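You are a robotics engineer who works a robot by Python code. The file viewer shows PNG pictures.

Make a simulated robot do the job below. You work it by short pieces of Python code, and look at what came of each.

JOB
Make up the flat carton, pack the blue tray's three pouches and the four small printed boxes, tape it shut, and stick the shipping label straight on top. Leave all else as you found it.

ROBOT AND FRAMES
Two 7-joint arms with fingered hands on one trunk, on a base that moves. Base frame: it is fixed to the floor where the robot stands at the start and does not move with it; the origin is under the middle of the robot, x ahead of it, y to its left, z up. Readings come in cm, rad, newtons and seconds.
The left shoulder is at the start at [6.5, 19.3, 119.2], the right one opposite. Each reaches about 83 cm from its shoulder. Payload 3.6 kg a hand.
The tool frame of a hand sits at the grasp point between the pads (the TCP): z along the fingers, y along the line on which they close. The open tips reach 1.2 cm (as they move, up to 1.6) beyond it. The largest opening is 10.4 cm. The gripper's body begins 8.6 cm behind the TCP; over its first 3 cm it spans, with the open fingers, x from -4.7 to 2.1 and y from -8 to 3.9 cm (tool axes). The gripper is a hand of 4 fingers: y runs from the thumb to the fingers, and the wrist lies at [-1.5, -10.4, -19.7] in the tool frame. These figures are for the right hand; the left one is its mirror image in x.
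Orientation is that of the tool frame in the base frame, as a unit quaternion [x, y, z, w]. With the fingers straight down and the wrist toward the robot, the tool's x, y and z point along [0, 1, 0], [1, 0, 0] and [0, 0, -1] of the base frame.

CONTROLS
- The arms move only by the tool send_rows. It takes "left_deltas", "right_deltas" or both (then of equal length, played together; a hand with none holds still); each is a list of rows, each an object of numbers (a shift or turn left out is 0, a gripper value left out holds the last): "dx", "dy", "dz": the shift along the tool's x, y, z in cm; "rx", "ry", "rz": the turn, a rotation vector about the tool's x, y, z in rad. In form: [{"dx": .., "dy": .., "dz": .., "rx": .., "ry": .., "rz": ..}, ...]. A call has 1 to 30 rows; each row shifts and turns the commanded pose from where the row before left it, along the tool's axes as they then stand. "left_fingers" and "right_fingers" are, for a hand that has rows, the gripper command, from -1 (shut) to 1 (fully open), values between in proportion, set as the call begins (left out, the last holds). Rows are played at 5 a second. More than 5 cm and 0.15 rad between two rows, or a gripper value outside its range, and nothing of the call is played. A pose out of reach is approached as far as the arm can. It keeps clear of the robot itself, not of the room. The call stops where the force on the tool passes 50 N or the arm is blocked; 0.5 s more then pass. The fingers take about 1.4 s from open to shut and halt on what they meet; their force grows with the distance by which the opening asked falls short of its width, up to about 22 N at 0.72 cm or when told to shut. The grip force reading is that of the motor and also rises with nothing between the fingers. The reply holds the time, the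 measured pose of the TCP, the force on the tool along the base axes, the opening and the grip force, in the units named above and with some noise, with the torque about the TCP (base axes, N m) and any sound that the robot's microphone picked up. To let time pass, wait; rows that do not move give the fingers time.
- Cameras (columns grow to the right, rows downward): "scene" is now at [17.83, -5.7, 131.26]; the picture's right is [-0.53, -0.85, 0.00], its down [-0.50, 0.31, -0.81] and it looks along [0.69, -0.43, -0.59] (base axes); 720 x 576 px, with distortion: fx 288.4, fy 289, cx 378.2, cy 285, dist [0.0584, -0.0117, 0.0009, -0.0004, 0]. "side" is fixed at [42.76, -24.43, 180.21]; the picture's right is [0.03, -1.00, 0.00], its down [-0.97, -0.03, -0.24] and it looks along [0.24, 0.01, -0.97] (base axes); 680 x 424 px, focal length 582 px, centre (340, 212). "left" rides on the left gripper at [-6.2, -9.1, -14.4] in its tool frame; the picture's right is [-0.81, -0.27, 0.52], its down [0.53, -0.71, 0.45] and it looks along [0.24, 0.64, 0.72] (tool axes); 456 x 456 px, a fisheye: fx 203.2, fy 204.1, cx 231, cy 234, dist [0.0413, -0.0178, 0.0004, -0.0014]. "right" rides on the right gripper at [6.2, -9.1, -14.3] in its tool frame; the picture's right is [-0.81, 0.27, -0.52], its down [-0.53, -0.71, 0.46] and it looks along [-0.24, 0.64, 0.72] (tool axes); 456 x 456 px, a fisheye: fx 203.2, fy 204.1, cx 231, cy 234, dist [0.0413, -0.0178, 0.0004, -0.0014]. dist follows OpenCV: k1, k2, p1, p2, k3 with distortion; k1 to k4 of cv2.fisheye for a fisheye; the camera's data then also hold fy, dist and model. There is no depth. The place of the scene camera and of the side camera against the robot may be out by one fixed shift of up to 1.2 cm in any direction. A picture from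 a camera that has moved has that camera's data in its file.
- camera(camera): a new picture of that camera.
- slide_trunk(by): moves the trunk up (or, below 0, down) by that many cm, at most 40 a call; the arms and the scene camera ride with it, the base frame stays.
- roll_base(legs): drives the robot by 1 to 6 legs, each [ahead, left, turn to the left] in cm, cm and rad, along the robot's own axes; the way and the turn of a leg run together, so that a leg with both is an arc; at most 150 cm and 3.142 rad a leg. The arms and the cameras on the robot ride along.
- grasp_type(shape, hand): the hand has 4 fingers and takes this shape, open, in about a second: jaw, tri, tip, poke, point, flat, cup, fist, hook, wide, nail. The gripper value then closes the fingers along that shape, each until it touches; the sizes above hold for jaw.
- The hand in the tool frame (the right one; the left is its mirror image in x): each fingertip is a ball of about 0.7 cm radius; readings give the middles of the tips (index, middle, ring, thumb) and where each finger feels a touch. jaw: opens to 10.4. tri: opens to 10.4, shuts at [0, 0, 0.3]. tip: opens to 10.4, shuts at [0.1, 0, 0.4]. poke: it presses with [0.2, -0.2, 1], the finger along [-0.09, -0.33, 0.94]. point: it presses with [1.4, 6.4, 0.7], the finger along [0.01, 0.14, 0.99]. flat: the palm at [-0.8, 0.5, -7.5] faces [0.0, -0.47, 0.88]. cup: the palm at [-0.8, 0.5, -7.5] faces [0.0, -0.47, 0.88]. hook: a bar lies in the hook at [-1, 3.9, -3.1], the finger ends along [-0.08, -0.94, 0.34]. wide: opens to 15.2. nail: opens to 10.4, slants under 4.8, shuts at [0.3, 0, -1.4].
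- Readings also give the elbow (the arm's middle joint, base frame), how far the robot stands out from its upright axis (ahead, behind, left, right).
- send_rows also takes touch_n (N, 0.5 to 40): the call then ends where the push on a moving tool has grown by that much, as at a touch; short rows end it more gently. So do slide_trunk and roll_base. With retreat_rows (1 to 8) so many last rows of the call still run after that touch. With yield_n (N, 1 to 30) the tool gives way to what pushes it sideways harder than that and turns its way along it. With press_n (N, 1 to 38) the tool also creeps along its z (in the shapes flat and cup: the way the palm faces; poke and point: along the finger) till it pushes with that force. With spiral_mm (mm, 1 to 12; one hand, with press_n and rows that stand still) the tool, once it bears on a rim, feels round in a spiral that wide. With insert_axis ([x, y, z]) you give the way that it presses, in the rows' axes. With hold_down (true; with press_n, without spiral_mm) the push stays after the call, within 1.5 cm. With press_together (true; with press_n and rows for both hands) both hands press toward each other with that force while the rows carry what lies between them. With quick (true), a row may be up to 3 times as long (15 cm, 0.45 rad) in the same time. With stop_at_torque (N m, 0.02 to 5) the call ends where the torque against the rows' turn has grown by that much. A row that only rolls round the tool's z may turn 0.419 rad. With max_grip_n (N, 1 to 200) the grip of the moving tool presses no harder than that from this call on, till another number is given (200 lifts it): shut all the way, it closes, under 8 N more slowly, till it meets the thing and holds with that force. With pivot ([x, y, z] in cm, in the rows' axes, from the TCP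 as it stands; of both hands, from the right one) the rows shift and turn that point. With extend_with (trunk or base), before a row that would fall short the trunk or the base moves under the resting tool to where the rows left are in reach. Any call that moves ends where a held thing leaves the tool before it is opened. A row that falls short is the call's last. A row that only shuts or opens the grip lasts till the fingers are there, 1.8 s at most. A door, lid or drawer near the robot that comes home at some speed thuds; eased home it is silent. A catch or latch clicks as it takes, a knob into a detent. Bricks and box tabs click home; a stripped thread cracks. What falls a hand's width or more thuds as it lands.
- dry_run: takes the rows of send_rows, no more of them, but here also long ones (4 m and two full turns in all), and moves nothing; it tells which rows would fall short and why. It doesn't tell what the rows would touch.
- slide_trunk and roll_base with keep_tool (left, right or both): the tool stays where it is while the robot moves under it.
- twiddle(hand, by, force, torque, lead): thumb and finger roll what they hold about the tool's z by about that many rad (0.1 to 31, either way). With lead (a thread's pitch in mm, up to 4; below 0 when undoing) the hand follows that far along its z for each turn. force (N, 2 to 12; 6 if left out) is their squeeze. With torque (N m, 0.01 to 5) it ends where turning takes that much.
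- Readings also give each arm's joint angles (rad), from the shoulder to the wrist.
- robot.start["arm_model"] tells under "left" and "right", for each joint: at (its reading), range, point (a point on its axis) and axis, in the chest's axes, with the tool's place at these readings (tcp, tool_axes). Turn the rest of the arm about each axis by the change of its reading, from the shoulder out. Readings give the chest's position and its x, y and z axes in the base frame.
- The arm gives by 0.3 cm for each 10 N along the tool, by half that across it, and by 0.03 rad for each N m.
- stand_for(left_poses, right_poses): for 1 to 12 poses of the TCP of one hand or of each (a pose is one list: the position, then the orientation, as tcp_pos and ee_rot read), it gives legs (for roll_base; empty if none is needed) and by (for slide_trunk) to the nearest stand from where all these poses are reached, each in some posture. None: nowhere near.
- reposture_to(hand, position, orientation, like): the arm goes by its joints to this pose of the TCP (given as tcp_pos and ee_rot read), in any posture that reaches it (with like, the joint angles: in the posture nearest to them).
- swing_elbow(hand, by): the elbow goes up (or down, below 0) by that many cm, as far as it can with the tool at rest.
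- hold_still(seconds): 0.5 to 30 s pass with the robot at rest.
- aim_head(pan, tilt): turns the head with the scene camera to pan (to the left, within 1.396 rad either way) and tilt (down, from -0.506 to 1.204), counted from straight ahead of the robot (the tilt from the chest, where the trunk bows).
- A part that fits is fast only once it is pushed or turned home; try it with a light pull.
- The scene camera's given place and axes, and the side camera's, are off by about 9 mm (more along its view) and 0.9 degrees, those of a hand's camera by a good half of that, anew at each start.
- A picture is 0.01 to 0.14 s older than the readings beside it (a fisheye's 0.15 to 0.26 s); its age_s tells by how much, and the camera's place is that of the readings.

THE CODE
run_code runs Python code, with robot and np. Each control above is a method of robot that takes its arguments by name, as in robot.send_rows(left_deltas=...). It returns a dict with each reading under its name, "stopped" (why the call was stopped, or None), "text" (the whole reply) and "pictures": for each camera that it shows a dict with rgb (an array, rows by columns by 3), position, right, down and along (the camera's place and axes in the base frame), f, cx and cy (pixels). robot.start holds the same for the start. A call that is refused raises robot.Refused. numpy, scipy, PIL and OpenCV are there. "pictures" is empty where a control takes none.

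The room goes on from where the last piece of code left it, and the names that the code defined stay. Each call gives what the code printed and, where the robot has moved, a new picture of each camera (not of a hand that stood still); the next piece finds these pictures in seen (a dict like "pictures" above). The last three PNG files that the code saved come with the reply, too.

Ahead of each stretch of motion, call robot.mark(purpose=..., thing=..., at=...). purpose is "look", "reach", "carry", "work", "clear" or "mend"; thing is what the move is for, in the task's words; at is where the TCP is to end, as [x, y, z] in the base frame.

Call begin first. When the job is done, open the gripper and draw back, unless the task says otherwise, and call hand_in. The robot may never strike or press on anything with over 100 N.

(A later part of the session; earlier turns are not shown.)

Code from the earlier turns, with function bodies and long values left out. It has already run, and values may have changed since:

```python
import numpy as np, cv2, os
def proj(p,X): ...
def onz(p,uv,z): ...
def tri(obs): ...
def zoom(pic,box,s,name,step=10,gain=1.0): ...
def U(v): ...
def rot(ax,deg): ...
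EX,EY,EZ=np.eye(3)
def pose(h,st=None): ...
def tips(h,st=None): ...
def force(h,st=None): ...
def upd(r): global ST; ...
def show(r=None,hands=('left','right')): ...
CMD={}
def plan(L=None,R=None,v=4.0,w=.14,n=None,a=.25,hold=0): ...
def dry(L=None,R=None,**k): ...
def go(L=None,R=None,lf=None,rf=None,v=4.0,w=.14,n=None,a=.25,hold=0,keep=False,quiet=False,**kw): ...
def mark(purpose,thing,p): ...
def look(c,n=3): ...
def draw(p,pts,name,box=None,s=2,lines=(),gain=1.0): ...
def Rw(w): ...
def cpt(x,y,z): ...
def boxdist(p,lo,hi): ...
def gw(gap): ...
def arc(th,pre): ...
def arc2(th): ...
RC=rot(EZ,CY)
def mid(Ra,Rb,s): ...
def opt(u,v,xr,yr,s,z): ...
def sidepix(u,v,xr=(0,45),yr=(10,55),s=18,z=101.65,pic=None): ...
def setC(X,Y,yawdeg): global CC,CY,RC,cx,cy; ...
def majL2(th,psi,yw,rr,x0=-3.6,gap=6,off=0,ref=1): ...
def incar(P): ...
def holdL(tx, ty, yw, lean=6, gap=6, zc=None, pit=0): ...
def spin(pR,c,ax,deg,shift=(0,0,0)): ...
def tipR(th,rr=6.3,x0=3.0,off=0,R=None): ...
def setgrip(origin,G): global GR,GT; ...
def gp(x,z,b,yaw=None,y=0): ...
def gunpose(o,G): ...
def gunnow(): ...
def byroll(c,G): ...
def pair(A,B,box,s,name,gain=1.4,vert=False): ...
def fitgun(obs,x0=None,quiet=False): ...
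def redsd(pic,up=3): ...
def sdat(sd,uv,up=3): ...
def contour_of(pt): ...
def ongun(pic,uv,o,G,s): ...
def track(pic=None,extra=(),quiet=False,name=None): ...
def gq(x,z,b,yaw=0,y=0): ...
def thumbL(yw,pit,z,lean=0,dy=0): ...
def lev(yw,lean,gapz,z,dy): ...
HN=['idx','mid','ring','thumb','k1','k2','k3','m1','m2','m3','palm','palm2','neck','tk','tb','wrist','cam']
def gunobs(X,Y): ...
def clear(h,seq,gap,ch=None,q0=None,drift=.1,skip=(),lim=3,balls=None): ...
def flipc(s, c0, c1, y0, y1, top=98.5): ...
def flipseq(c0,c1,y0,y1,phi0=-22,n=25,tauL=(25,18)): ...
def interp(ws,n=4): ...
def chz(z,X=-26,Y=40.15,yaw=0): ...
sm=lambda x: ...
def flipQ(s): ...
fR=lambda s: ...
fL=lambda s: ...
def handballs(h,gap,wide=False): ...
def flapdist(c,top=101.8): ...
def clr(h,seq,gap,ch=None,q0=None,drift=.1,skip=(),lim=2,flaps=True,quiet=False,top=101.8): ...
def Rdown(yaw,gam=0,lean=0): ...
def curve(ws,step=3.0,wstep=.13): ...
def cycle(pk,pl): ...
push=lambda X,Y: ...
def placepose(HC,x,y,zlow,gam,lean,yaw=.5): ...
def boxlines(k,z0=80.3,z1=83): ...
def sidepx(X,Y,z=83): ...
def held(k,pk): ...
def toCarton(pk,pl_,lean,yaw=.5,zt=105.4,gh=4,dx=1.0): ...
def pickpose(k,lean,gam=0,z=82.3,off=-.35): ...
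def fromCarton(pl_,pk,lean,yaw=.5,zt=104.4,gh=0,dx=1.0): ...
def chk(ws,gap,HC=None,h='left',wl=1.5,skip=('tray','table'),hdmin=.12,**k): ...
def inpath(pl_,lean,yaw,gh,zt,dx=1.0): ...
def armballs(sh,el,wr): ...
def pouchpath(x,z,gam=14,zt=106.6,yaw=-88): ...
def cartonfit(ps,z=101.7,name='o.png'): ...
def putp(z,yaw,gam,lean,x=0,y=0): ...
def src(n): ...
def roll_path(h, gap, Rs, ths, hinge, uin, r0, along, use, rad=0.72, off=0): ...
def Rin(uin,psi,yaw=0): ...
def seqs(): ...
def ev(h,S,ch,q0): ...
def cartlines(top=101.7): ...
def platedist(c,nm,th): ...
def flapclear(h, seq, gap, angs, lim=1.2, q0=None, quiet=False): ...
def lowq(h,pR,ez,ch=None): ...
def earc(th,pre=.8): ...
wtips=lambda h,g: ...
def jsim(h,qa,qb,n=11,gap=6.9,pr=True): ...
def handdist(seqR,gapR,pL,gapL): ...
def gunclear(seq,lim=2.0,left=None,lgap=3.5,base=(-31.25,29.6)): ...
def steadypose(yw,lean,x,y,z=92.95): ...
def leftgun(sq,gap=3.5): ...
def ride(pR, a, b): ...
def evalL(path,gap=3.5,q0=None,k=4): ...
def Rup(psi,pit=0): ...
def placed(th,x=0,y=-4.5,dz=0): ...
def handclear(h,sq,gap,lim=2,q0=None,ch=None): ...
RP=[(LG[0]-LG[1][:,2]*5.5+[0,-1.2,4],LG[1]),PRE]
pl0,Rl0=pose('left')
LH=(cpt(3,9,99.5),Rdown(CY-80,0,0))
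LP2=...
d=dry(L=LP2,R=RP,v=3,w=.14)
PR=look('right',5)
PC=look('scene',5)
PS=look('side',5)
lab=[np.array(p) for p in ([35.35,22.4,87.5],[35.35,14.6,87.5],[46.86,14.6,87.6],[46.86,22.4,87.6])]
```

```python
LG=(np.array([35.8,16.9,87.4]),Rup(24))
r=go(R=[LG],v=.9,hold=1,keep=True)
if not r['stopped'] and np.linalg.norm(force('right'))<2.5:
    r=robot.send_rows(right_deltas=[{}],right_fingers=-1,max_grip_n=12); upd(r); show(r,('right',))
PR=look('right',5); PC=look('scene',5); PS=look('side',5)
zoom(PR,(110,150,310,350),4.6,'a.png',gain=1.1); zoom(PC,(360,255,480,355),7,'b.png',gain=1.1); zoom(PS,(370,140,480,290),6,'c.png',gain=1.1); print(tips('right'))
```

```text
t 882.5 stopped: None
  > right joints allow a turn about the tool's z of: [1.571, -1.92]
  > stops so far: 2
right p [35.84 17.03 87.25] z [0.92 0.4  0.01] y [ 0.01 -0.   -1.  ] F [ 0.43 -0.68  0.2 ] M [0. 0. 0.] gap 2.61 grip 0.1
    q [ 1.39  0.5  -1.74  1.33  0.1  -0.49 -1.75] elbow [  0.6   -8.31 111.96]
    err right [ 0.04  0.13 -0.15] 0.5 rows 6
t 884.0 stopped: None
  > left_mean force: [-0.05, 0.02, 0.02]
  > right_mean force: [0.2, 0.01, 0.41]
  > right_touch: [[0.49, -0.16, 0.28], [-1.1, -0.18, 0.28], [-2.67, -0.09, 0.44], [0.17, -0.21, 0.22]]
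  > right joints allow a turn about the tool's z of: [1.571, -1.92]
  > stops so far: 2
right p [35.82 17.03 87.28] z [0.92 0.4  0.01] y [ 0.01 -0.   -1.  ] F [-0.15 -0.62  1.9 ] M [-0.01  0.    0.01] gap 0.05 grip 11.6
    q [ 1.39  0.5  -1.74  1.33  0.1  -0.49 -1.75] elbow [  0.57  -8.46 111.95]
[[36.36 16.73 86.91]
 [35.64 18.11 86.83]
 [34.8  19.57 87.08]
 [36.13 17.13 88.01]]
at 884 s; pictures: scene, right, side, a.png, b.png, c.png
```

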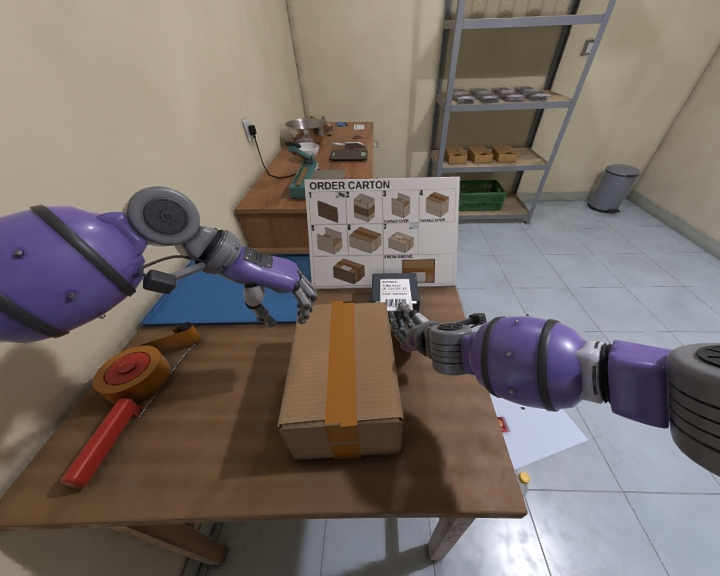

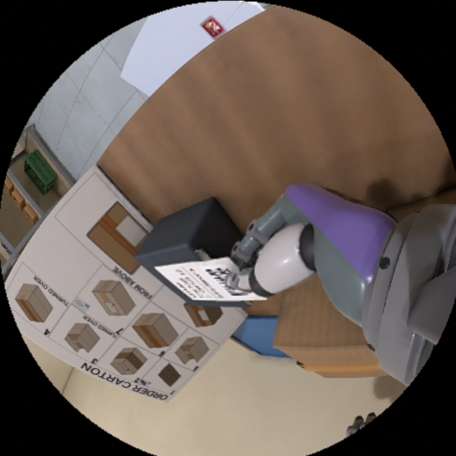

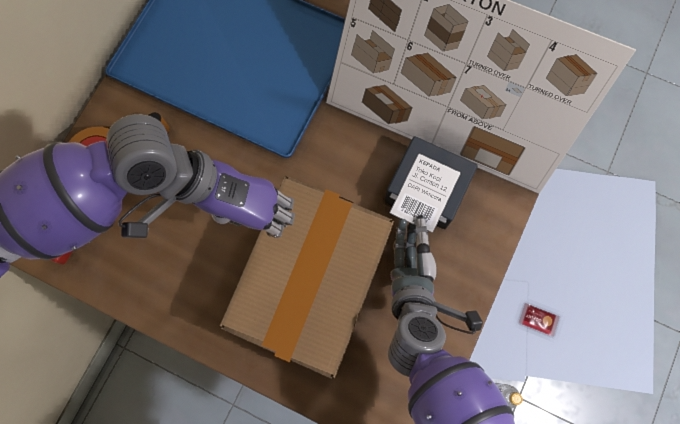

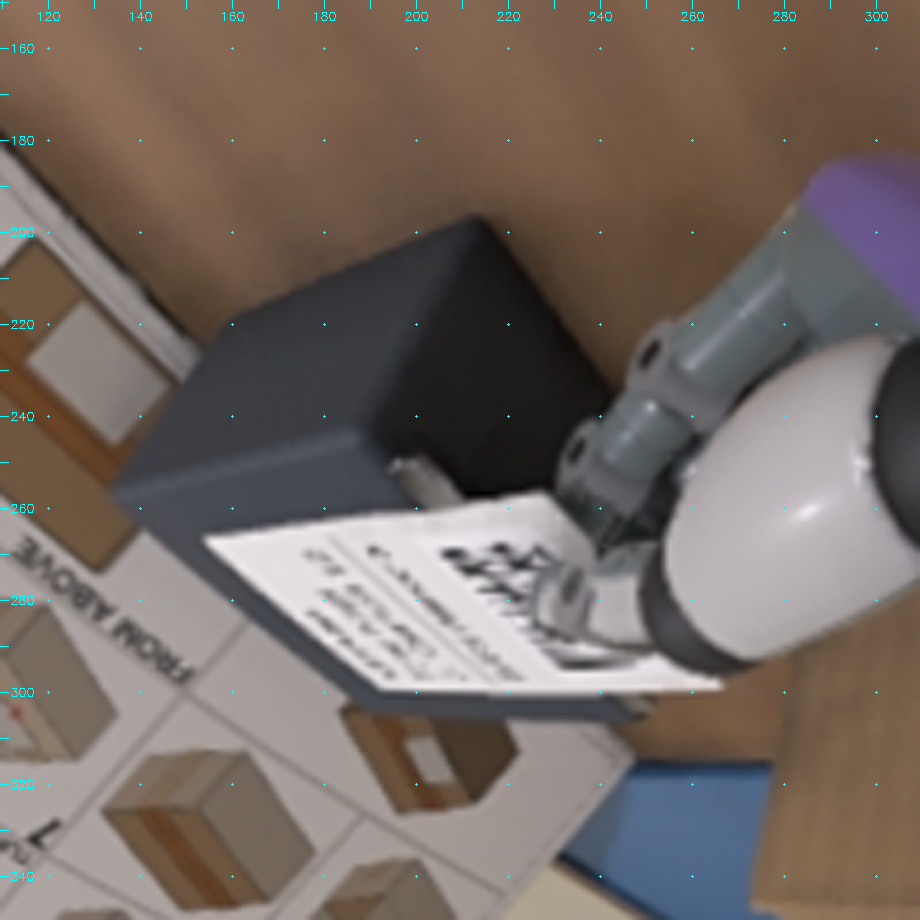

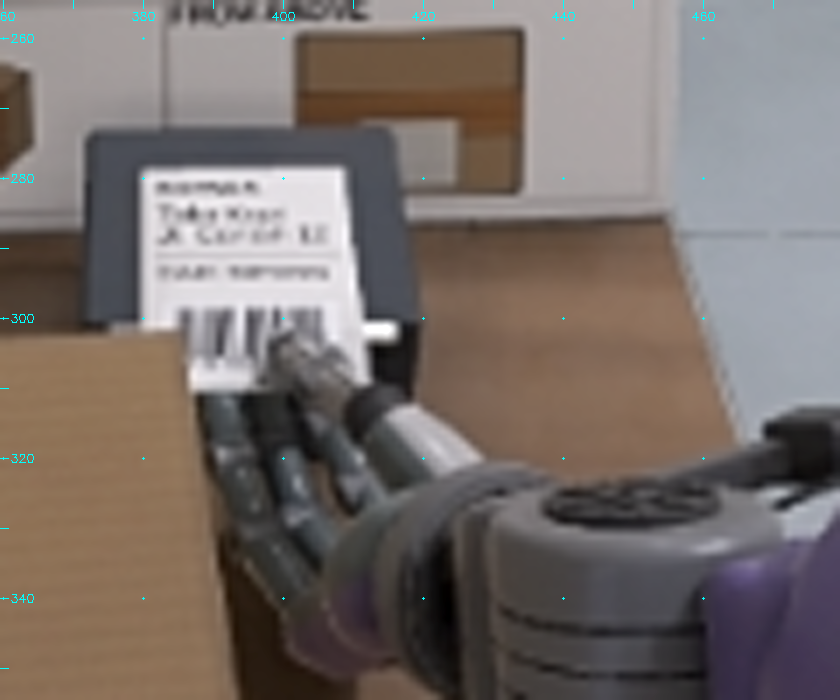

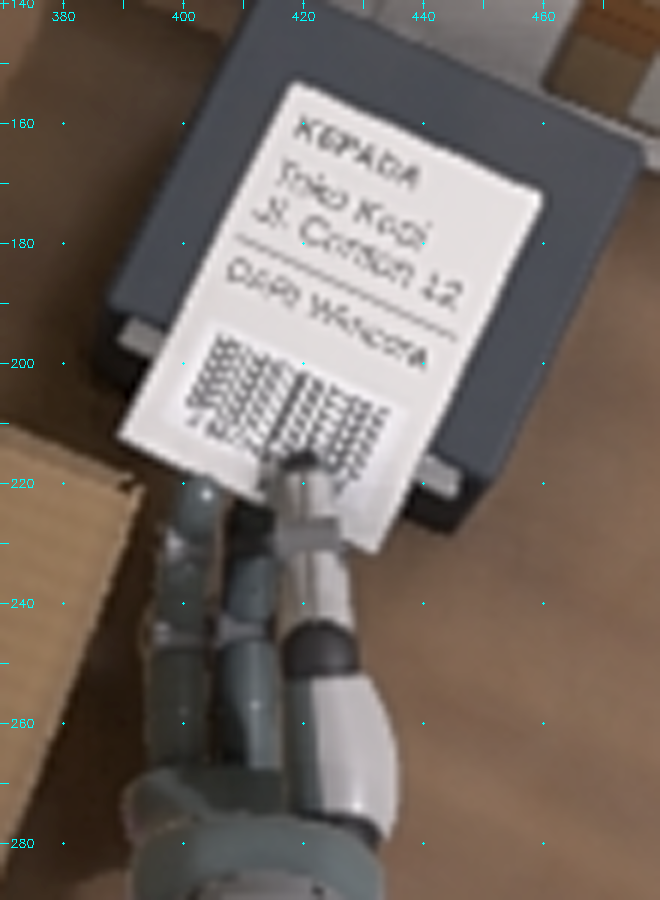

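```python
LREF=PR; LGm=pose('right'); LABC=np.array([40.75,18.45,87.5])
pc_,Rc_=CMD['right']
mark('carry','shipping label',placed(20)[0])
r=go(R=[(pc_+[-.3,-.05,2.0],Rc_)],v=.35,hold=1,keep=True)
PR=look('right',3); PC=look('scene',3); PS=look('side',3)
zoom(PR,(110,150,310,350),4.6,'a.png',gain=1.1); zoom(PC,(360,255,480,355),7,'b.png',gain=1.1); zoom(PS,(370,140,480,290),6,'c.png',gain=1.1)
```

```text
t 886.0 stopped: None
  > right_touch: [[0.43, -0.02, 0.3], [-0.72, -0.23, 0.16], -, [0.18, -0.12, 0.23]]
  > right joints allow a turn about the tool's z of: [1.745, -2.094]
  > stops so far: 2
right p [35.45 16.97 89.12] z [0.92 0.4  0.  ] y [ 0.01 -0.   -1.  ] F [-0.27 -0.13 -0.9 ] M [-0.01 -0.   -0.04] gap 0.04 grip 12.4
    q [ 1.43  0.53 -1.75  1.41  0.14 -0.54 -1.76] elbow [  0.84  -9.64 113.2 ]
    err right [-0.05  0.12 -0.28] 0.5 rows 8
at 886 s; pictures: scene, right, side, a.png, b.png, c.png
```

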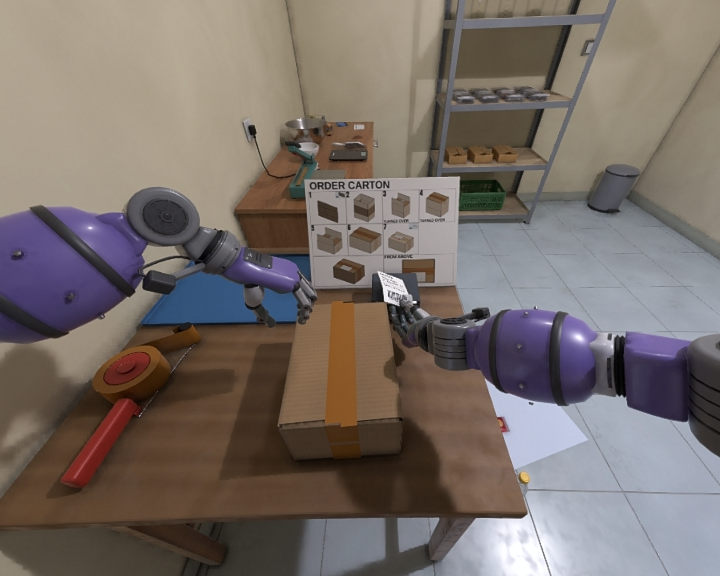

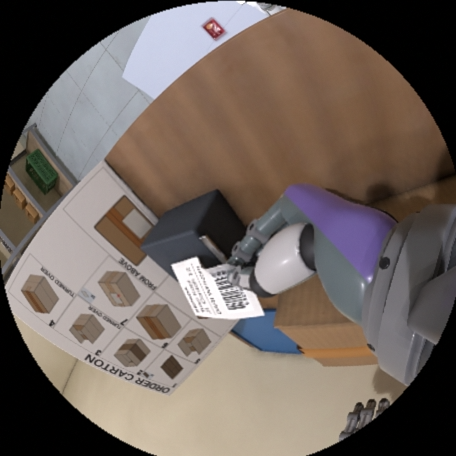

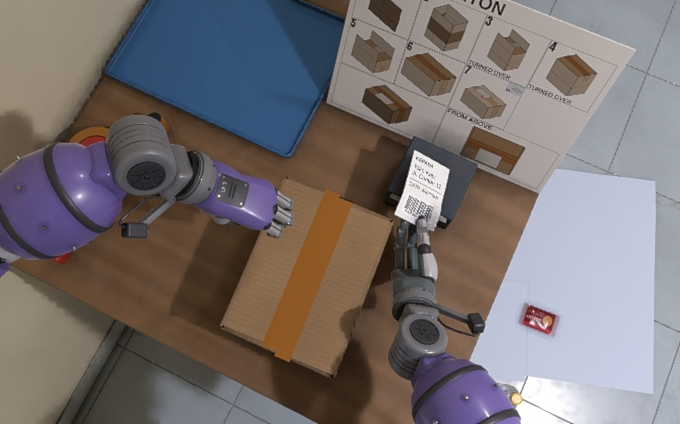

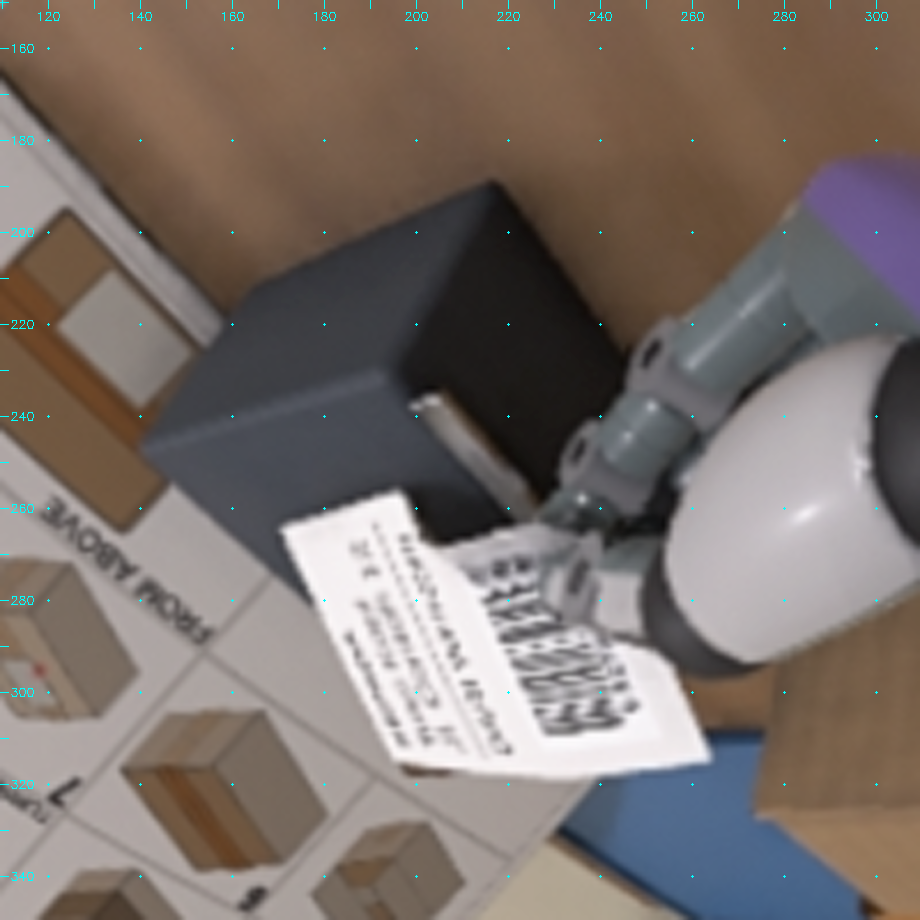

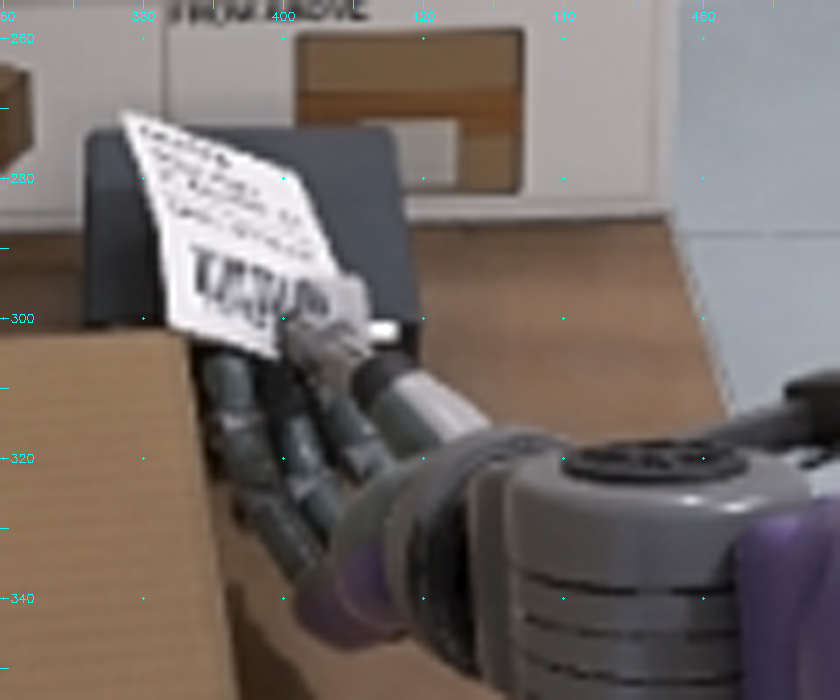

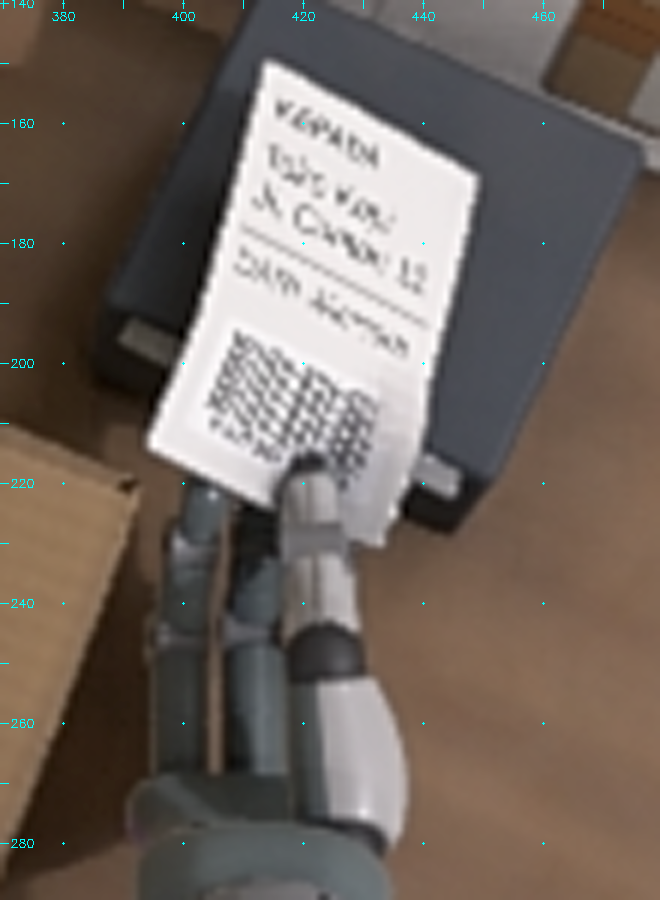

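```python
obs=dict(fl=[(PS,(413.5,149.3)),(PC,(377,270.3)),(PR,(196,315))],fr=[(PS,(449.5,168.7)),(PC,(402.3,279.7)),(PR,(170.5,263.7))],nl=[(PS,(393.7,213.7)),(PC,(383.7,301.3)),(PR,(264,315))],kink=[(PS,(443,195)),(PR,(196.5,256))])
p_,R_=pose('right'); LCn={}
for k,o_ in obs.items():
    LCn[k],e=tri(o_); print(k,LCn[k].round(2),e,'tool',(R_.T@(LCn[k]-p_)).round(2))
for a,b in (('fr','fl'),('nl','fl')):
    d=LCn[b]-LCn[a]; print(a,b,np.linalg.norm(d).round(2),'az',np.degrees(np.arctan2(d[1],d[0])).round(1),'el',np.degrees(np.arcsin(d[2]/np.linalg.norm(d))).round(1))
print(tips('right'))
```

```text
fl [45.55 23.14 91.37] [0.05, 0.26, 0.3] tool [-1.58 -2.2  11.73]
fr [46.55 16.5  87.43] [0.1, 0.24, 0.33] tool [4.89 1.75 9.97]
nl [34.3  21.5  91.56] [0.06, 0.13, 0.17] tool [-4.6  -2.45  0.78]
kink [41.62 15.97 87.12] [0.58, 0.58] tool [3.39 2.03 5.24]
fr fl 7.78 az 98.6 el 30.4
nl fl 11.37 az 8.3 el -1.0
[[36.04 16.63 88.7 ]
 [35.16 18.03 88.9 ]
 [34.41 19.44 89.2 ]
 [35.68 17.08 89.58]]
at 886 s; pictures: none, as the robot has not moved
```

```python
def setlabel(fl,fr,nl):
    global LO,LR
    p,R=pose('right'); ey=U(fl-fr); ex=U(fl-nl); ez=U(np.cross(ex,ey)); ex=np.cross(ey,ez); LO=R.T@((fl+fr)/2-p); LR=R.T@np.c_[ex,ey,ez]
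setlabel(LCn['fl'],LCn['fr'],LCn['nl'])
def placed(th,dz=0,x=5.75,y=-4.5,yaw=0,roll=0):
    Rl=RC@rot(EZ,yaw)@rot(EY,th)@rot(EX,roll); R=Rl@LR.T; return cpt(x,y,93.0+dz)-R@LO,R
for th_ in (20,25,30):
    w=placed(th_); hb=handballs('right',0); print(th_,incar(w[0]).round(1),w[1][:,2].round(2),w[1][:,1].round(2),{n_:round(float((w[0]+w[1]@b[:3])[2]-b[3]-93),1) for n_,b in zip(HN[:10],hb)})
p_,R_=pose('right'); CMD.pop('right',None); tgt=placed(25,3)
CP=[(p_+[-.3,0,5],R_),(p_+[-2.5,.3,11],mid(R_,tgt[1],.2)),(np.array([25,20,102.5]),mid(R_,tgt[1],.65)),tgt]
rows,seq=plan(R=CP,v=2.5,w=.1); x=handclear('right',seq['right'],0,lim=2); handclear('right',interp([tgt,placed(25)],3),0,lim=2,q0=x[-1][0])
corn=np.array([[0,3.9,0],[0,-3.9,0],[-11.5,3.9,0],[-6,-3.9,0]])
print([round(min(boxdist(incar(p+R@(LO+LR@c)),np.array([-12.75,-9.3,80]),np.array([12.75,9.3,93])) for c in corn),1) for p,R in seq['right']])
print(handdist(seq['right'],0,pose('left'),3.5)); dry(R=CP+[placed(25)],v=2.5,w=.1)
```

```text
20 [-4.4 -5.7 97. ] [ 0.85  0.29 -0.44] [-0.24 -0.53 -0.81] {'idx': 2.7, 'mid': 2.1, 'ring': 1.6, 'thumb': 3.8, 'k1': 2.0, 'k2': 1.3, 'k3': 0.6, 'm1': 4.4, 'm2': 3.6, 'm3': 2.8}
25 [-4.  -5.7 97.8] [ 0.81  0.29 -0.51] [-0.31 -0.53 -0.79] {'idx': 3.6, 'mid': 3.0, 'ring': 2.6, 'thumb': 4.6, 'k1': 3.1, 'k2': 2.6, 'k3': 2.0, 'm1': 5.9, 'm2': 5.2, 'm3': 4.5}
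30 [-3.6 -5.7 98.7] [ 0.76  0.29 -0.58] [-0.38 -0.54 -0.75] {'idx': 4.4, 'mid': 3.9, 'ring': 3.5, 'thumb': 5.4, 'k1': 4.3, 'k2': 3.8, 'k3': 3.2, 'm1': 7.3, 'm2': 6.8, 'm3': 6.1}
right n 17 err 0.01 m 0.41 j4 min|q6| 0.54 q [ 1.97  0.31 -1.91  2.1   1.03 -1.48 -1.88] el [  6.  -3. 128.] {('lip', 'idx'): (1.5, 0), ('carton', 'ring'): (1.1, 3), ('carton', 'k3'): (1.5, 3)}
right n 3 err 0.00 m 0.42 j4 min|q6| 1.45 q [ 1.91  0.3  -1.96  2.07  0.96 -1.45 -1.86] el [  6.  -3. 126.] {}
[np.float64(1.0), np.float64(1.0), np.float64(2.0), np.float64(3.8), np.float64(6.0), np.float64(8.0), np.float64(8.8), np.float64(8.5), np.float64(8.1), np.float64(7.9), np.float64(6.5), np.float64(5.6), np.float64(5.0), np.float64(4.3), np.float64(3.7), np.float64(3.3), np.float64(3.0)]
(9.6, 'ring', 'k1', 12)
21 rows: every row is in reach
at 886 s; pictures: scene, side
```

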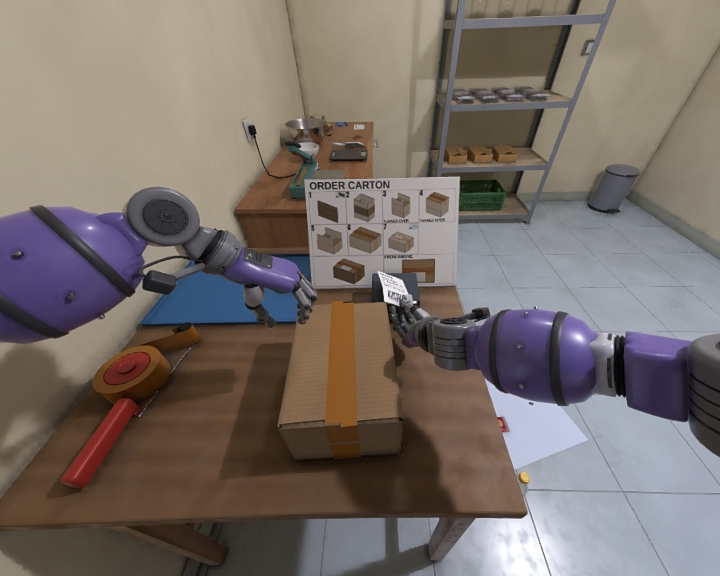

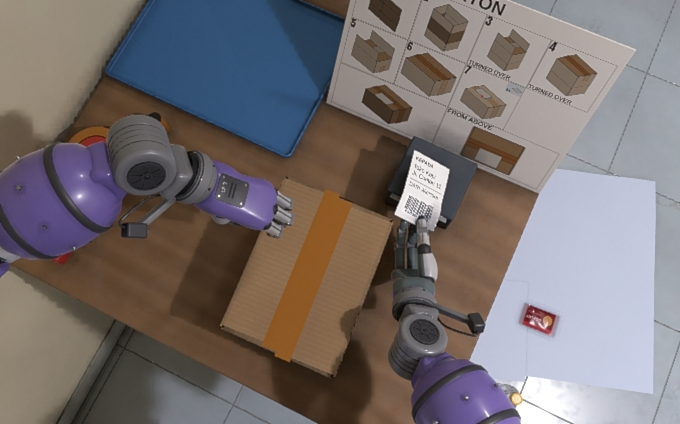

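```python
CP1=[(p_+[0,-.3,5],R_),(p_+[-1,-.2,10],mid(R_,tgt[1],.15)),(np.array([31.5,18,103.]),mid(R_,tgt[1],.45))]
r=go(R=CP1,v=2.2,w=.08,hold=1)
PR=look('right',3); PC=look('scene',3); PS=look('side',3); PL=look('left',3)
def labpts():
    p,R=pose('right'); return [p+R@(LO+LR@c) for c in corn[:3]]
def labview(pic,name,half=55,s=8):
    P=labpts(); uv=np.array([proj(pic,q) for q in P]).mean(0).astype(int); draw(pic,P,name,(uv[0]-half,uv[1]-half,uv[0]+half,uv[1]+half),s,gain=1.05)
labview(PR,'a.png',75,6); labview(PC,'b.png',45,10); labview(PS,'c.png',60,7.5)
```

```text
t 888.4 stopped: None
  > right_touch: [[0.28, -0.04, 0.28], [-0.8, -0.24, 0.08], -, [0.09, 0.01, 0.28]]
  > right joints allow a turn about the tool's z of: [3.84, -2.094]
  > stops so far: 2
right p [ 31.56  17.99 103.2 ] z [ 0.89  0.39 -0.24] y [-0.14 -0.25 -0.96] F [0.37 0.39 0.3 ] M [-0.01 -0.02 -0.04] gap 0.0 grip 12.0
    q [ 1.96  0.56 -1.93  1.81  0.83 -0.95 -2.08] elbow [  3.28 -10.79 126.9 ]
    err right [ 0.06 -0.01  0.2 ] 0.3 rows 11
at 888 s; pictures: scene, right, side, a.png, b.png, c.png
```

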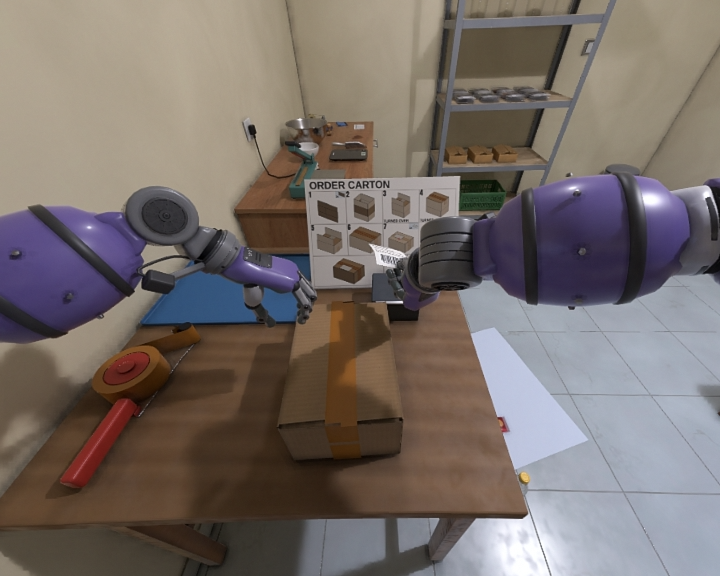

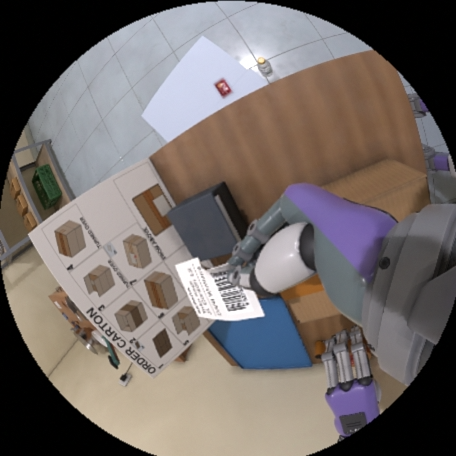

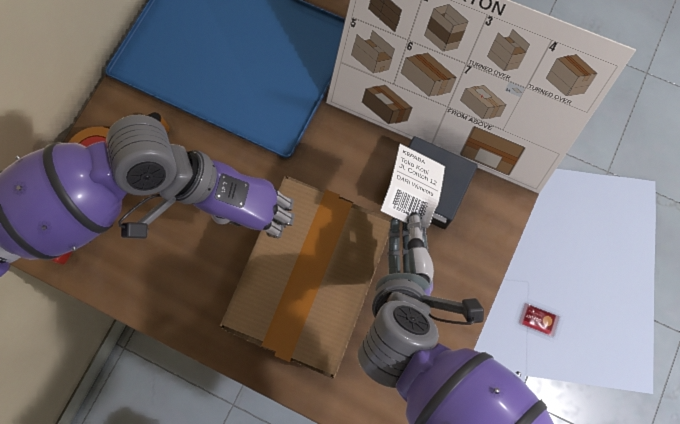

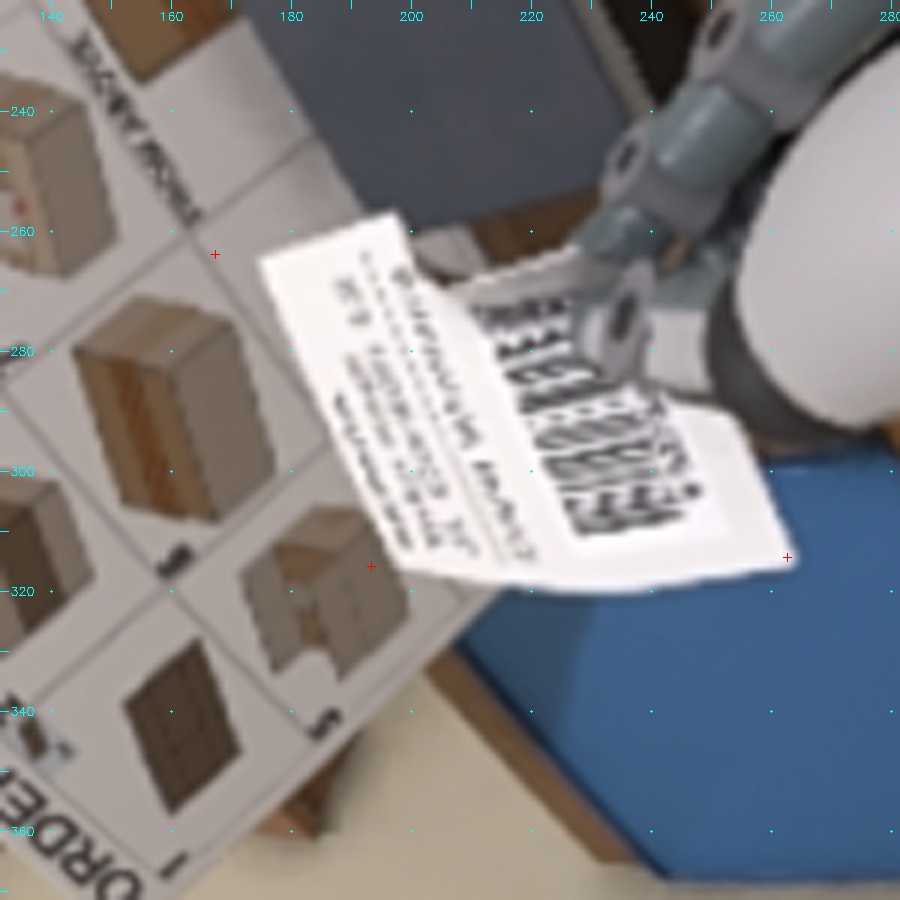

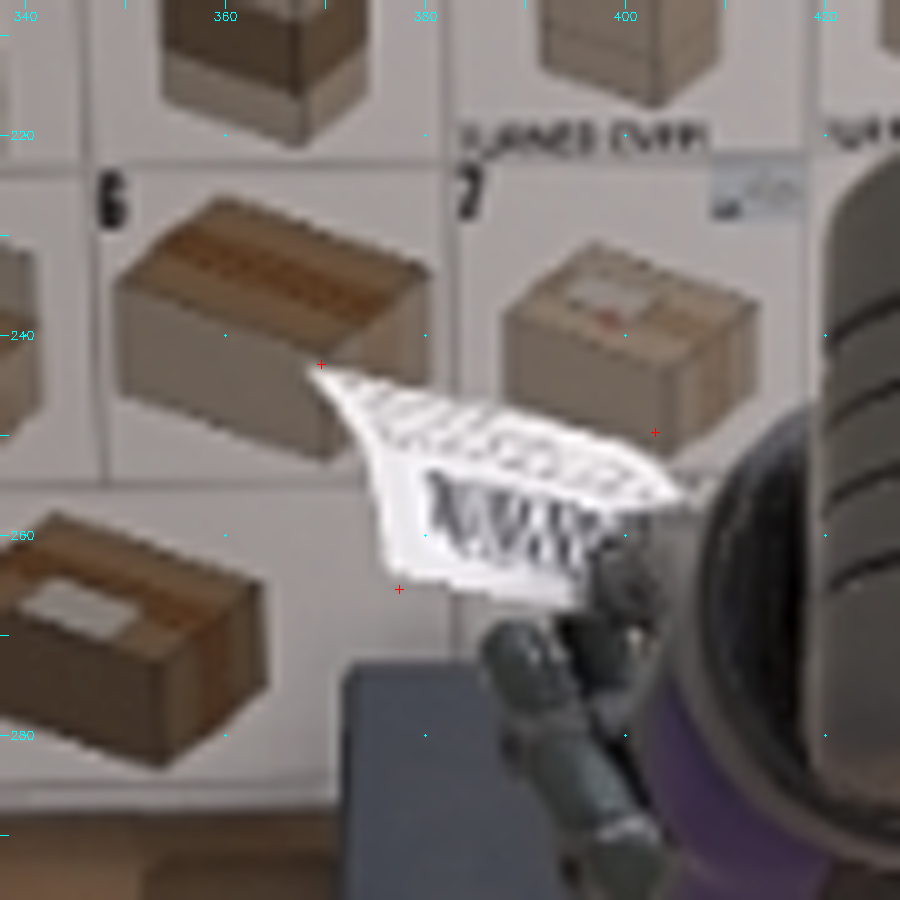

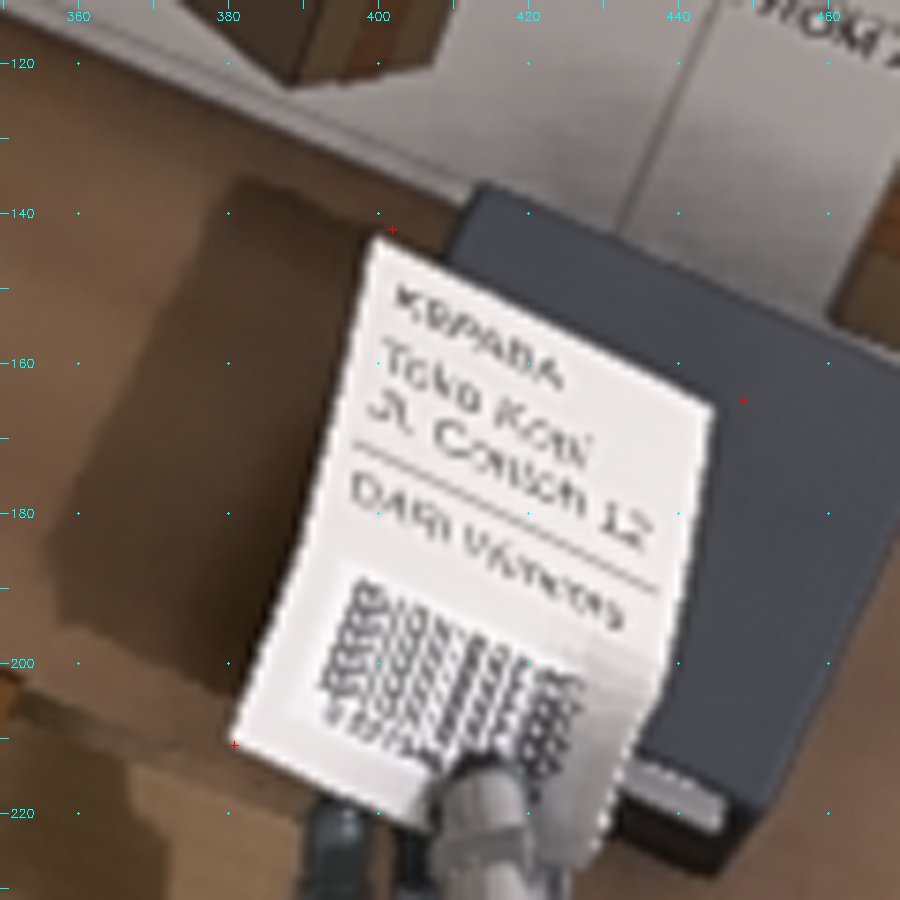

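```python
obs=dict(fl=[(PS,(399.3,143)),(PC,(368.3,243)),(PR,(198,316))],fr=[(PS,(444.7,166)),(PC,(401,252)),(PR,(174.3,265))],nl=[(PS,(380,210)),(PC,(376,264)),(PR,(264.3,315.3))],kr=[(PS,(440.3,193)),(PR,(197.5,257)),(PC,(406,256.3))],kl=[(PS,(392.7,169)),(PR,(221.5,319.7))])
for k,o_ in obs.items():
    LCn[k],e=tri(o_); print(k,LCn[k].round(2),e)
for a,b in (('fr','fl'),('nl','fl'),('kl','fl'),('kr','fr'),('kr','kl')):
    d=LCn[b]-LCn[a]; print(a,b,np.linalg.norm(d).round(2),'az',np.degrees(np.arctan2(d[1],d[0])).round(1),'el',np.degrees(np.arcsin(d[2]/np.linalg.norm(d))).round(1))
setlabel(LCn['fl'],LCn['fr'],LCn['nl'])
for th_ in (20,25,30):
    w=placed(th_); hb=handballs('right',0); print(th_,incar(w[0]).round(1),w[1][:,2].round(2),w[1][:,1].round(2),{n_:round(float((w[0]+w[1]@b[:3])[2]-b[3]-93),1) for n_,b in zip(HN[:10],hb)})
p_,R_=pose('right')
for k,v in LCn.items(): w=placed(25); print(k,incar(w[0]+w[1]@R_.T@(v-p_)).round(2))
```

```text
fl [ 41.26  24.83 102.24] [0.07, 0.18, 0.24]
fr [41.89 17.63 99.61] [0.15, 0.05, 0.19]
nl [ 30.47  23.   104.73] [0.06, 0.16, 0.17]
kr [ 37.    16.77 101.4 ] [0.42, 0.75, 0.46]
kl [ 36.64  24.08 103.59] [0.31, 0.31]
fr fl 7.69 az 95.1 el 20.0
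nl fl 11.22 az 9.6 el -12.8
kl fl 4.87 az 9.1 el -16.0
kr fr 5.28 az 10.0 el -19.9
kr kl 7.64 az 92.9 el 16.6
20 [-4.1 -5.9 97.1] [ 0.86  0.28 -0.43] [-0.21 -0.57 -0.79] {'idx': 2.9, 'mid': 2.2, 'ring': 1.6, 'thumb': 3.9, 'k1': 2.1, 'k2': 1.4, 'k3': 0.6, 'm1': 4.5, 'm2': 3.7, 'm3': 2.7}
25 [-3.7 -5.9 97.9] [ 0.82  0.28 -0.51] [-0.28 -0.58 -0.77] {'idx': 3.7, 'mid': 3.0, 'ring': 2.5, 'thumb': 4.7, 'k1': 3.3, 'k2': 2.6, 'k3': 1.9, 'm1': 6.0, 'm2': 5.2, 'm3': 4.4}
30 [-3.3 -5.9 98.7] [ 0.77  0.27 -0.58] [-0.35 -0.58 -0.74] {'idx': 4.5, 'mid': 3.9, 'ring': 3.5, 'thumb': 5.4, 'k1': 4.4, 'k2': 3.8, 'k3': 3.2, 'm1': 7.4, 'm2': 6.7, 'm3': 6.0}
fl [ 5.75 -0.66 93.  ]
fr [ 5.75 -8.34 93.  ]
nl [-4.42 -0.62 97.74]
kink [  3.13 -14.16  82.13]
kr [ 1.26 -8.13 95.78]
kl [ 1.45 -0.51 95.28]
at 888 s; pictures: none, as the robot has not moved
```

```python
tgt=placed(23,2.0)
CP2=[(np.array([24,20.5,103]),mid(R_,tgt[1],.6)),placed(23,3.6,x=6.6),tgt]
rows,seq=plan(R=CP2,v=2,w=.08); x=handclear('right',seq['right'],0,lim=2.5)
r=go(R=CP2,v=2,w=.08,hold=1)
PR=look('right',3); PC=look('scene',3); PS=look('side',3); PL=look('left',3)
labview(PR,'a.png',75,6); labview(PL,'b.png',70,6.5); labview(PS,'c.png',70,6.5)
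```

```text
right n 12 err 0.00 m 0.41 j4 min|q6| 0.98 q [ 1.99  0.26 -2.    2.1   0.97 -1.48 -1.82] el [  6.  -2. 128.] {}
t 891.1 stopped: None
  > right_touch: [[0.4, -0.1, 0.28], [-0.86, -0.18, 0.09], -, [0.11, -0.1, 0.24]]
  > right joints allow a turn about the tool's z of: [3.491, -1.571]
  > stops so far: 2
right p [16.32 22.74 99.68] z [ 0.83  0.28 -0.48] y [-0.26 -0.57 -0.78] F [ 0.12 -0.5  -0.9 ] M [-0.01 -0.04  0.06] gap 0.0 grip 11.8
    q [ 1.99  0.26 -2.    2.11  0.97 -1.48 -1.82] elbow [  6.17  -1.59 127.74]
    err right [-0.02 -0.24  0.1 ] 0.3 rows 13
at 891 s; pictures: scene, right, side, a.png, b.png, c.png
```

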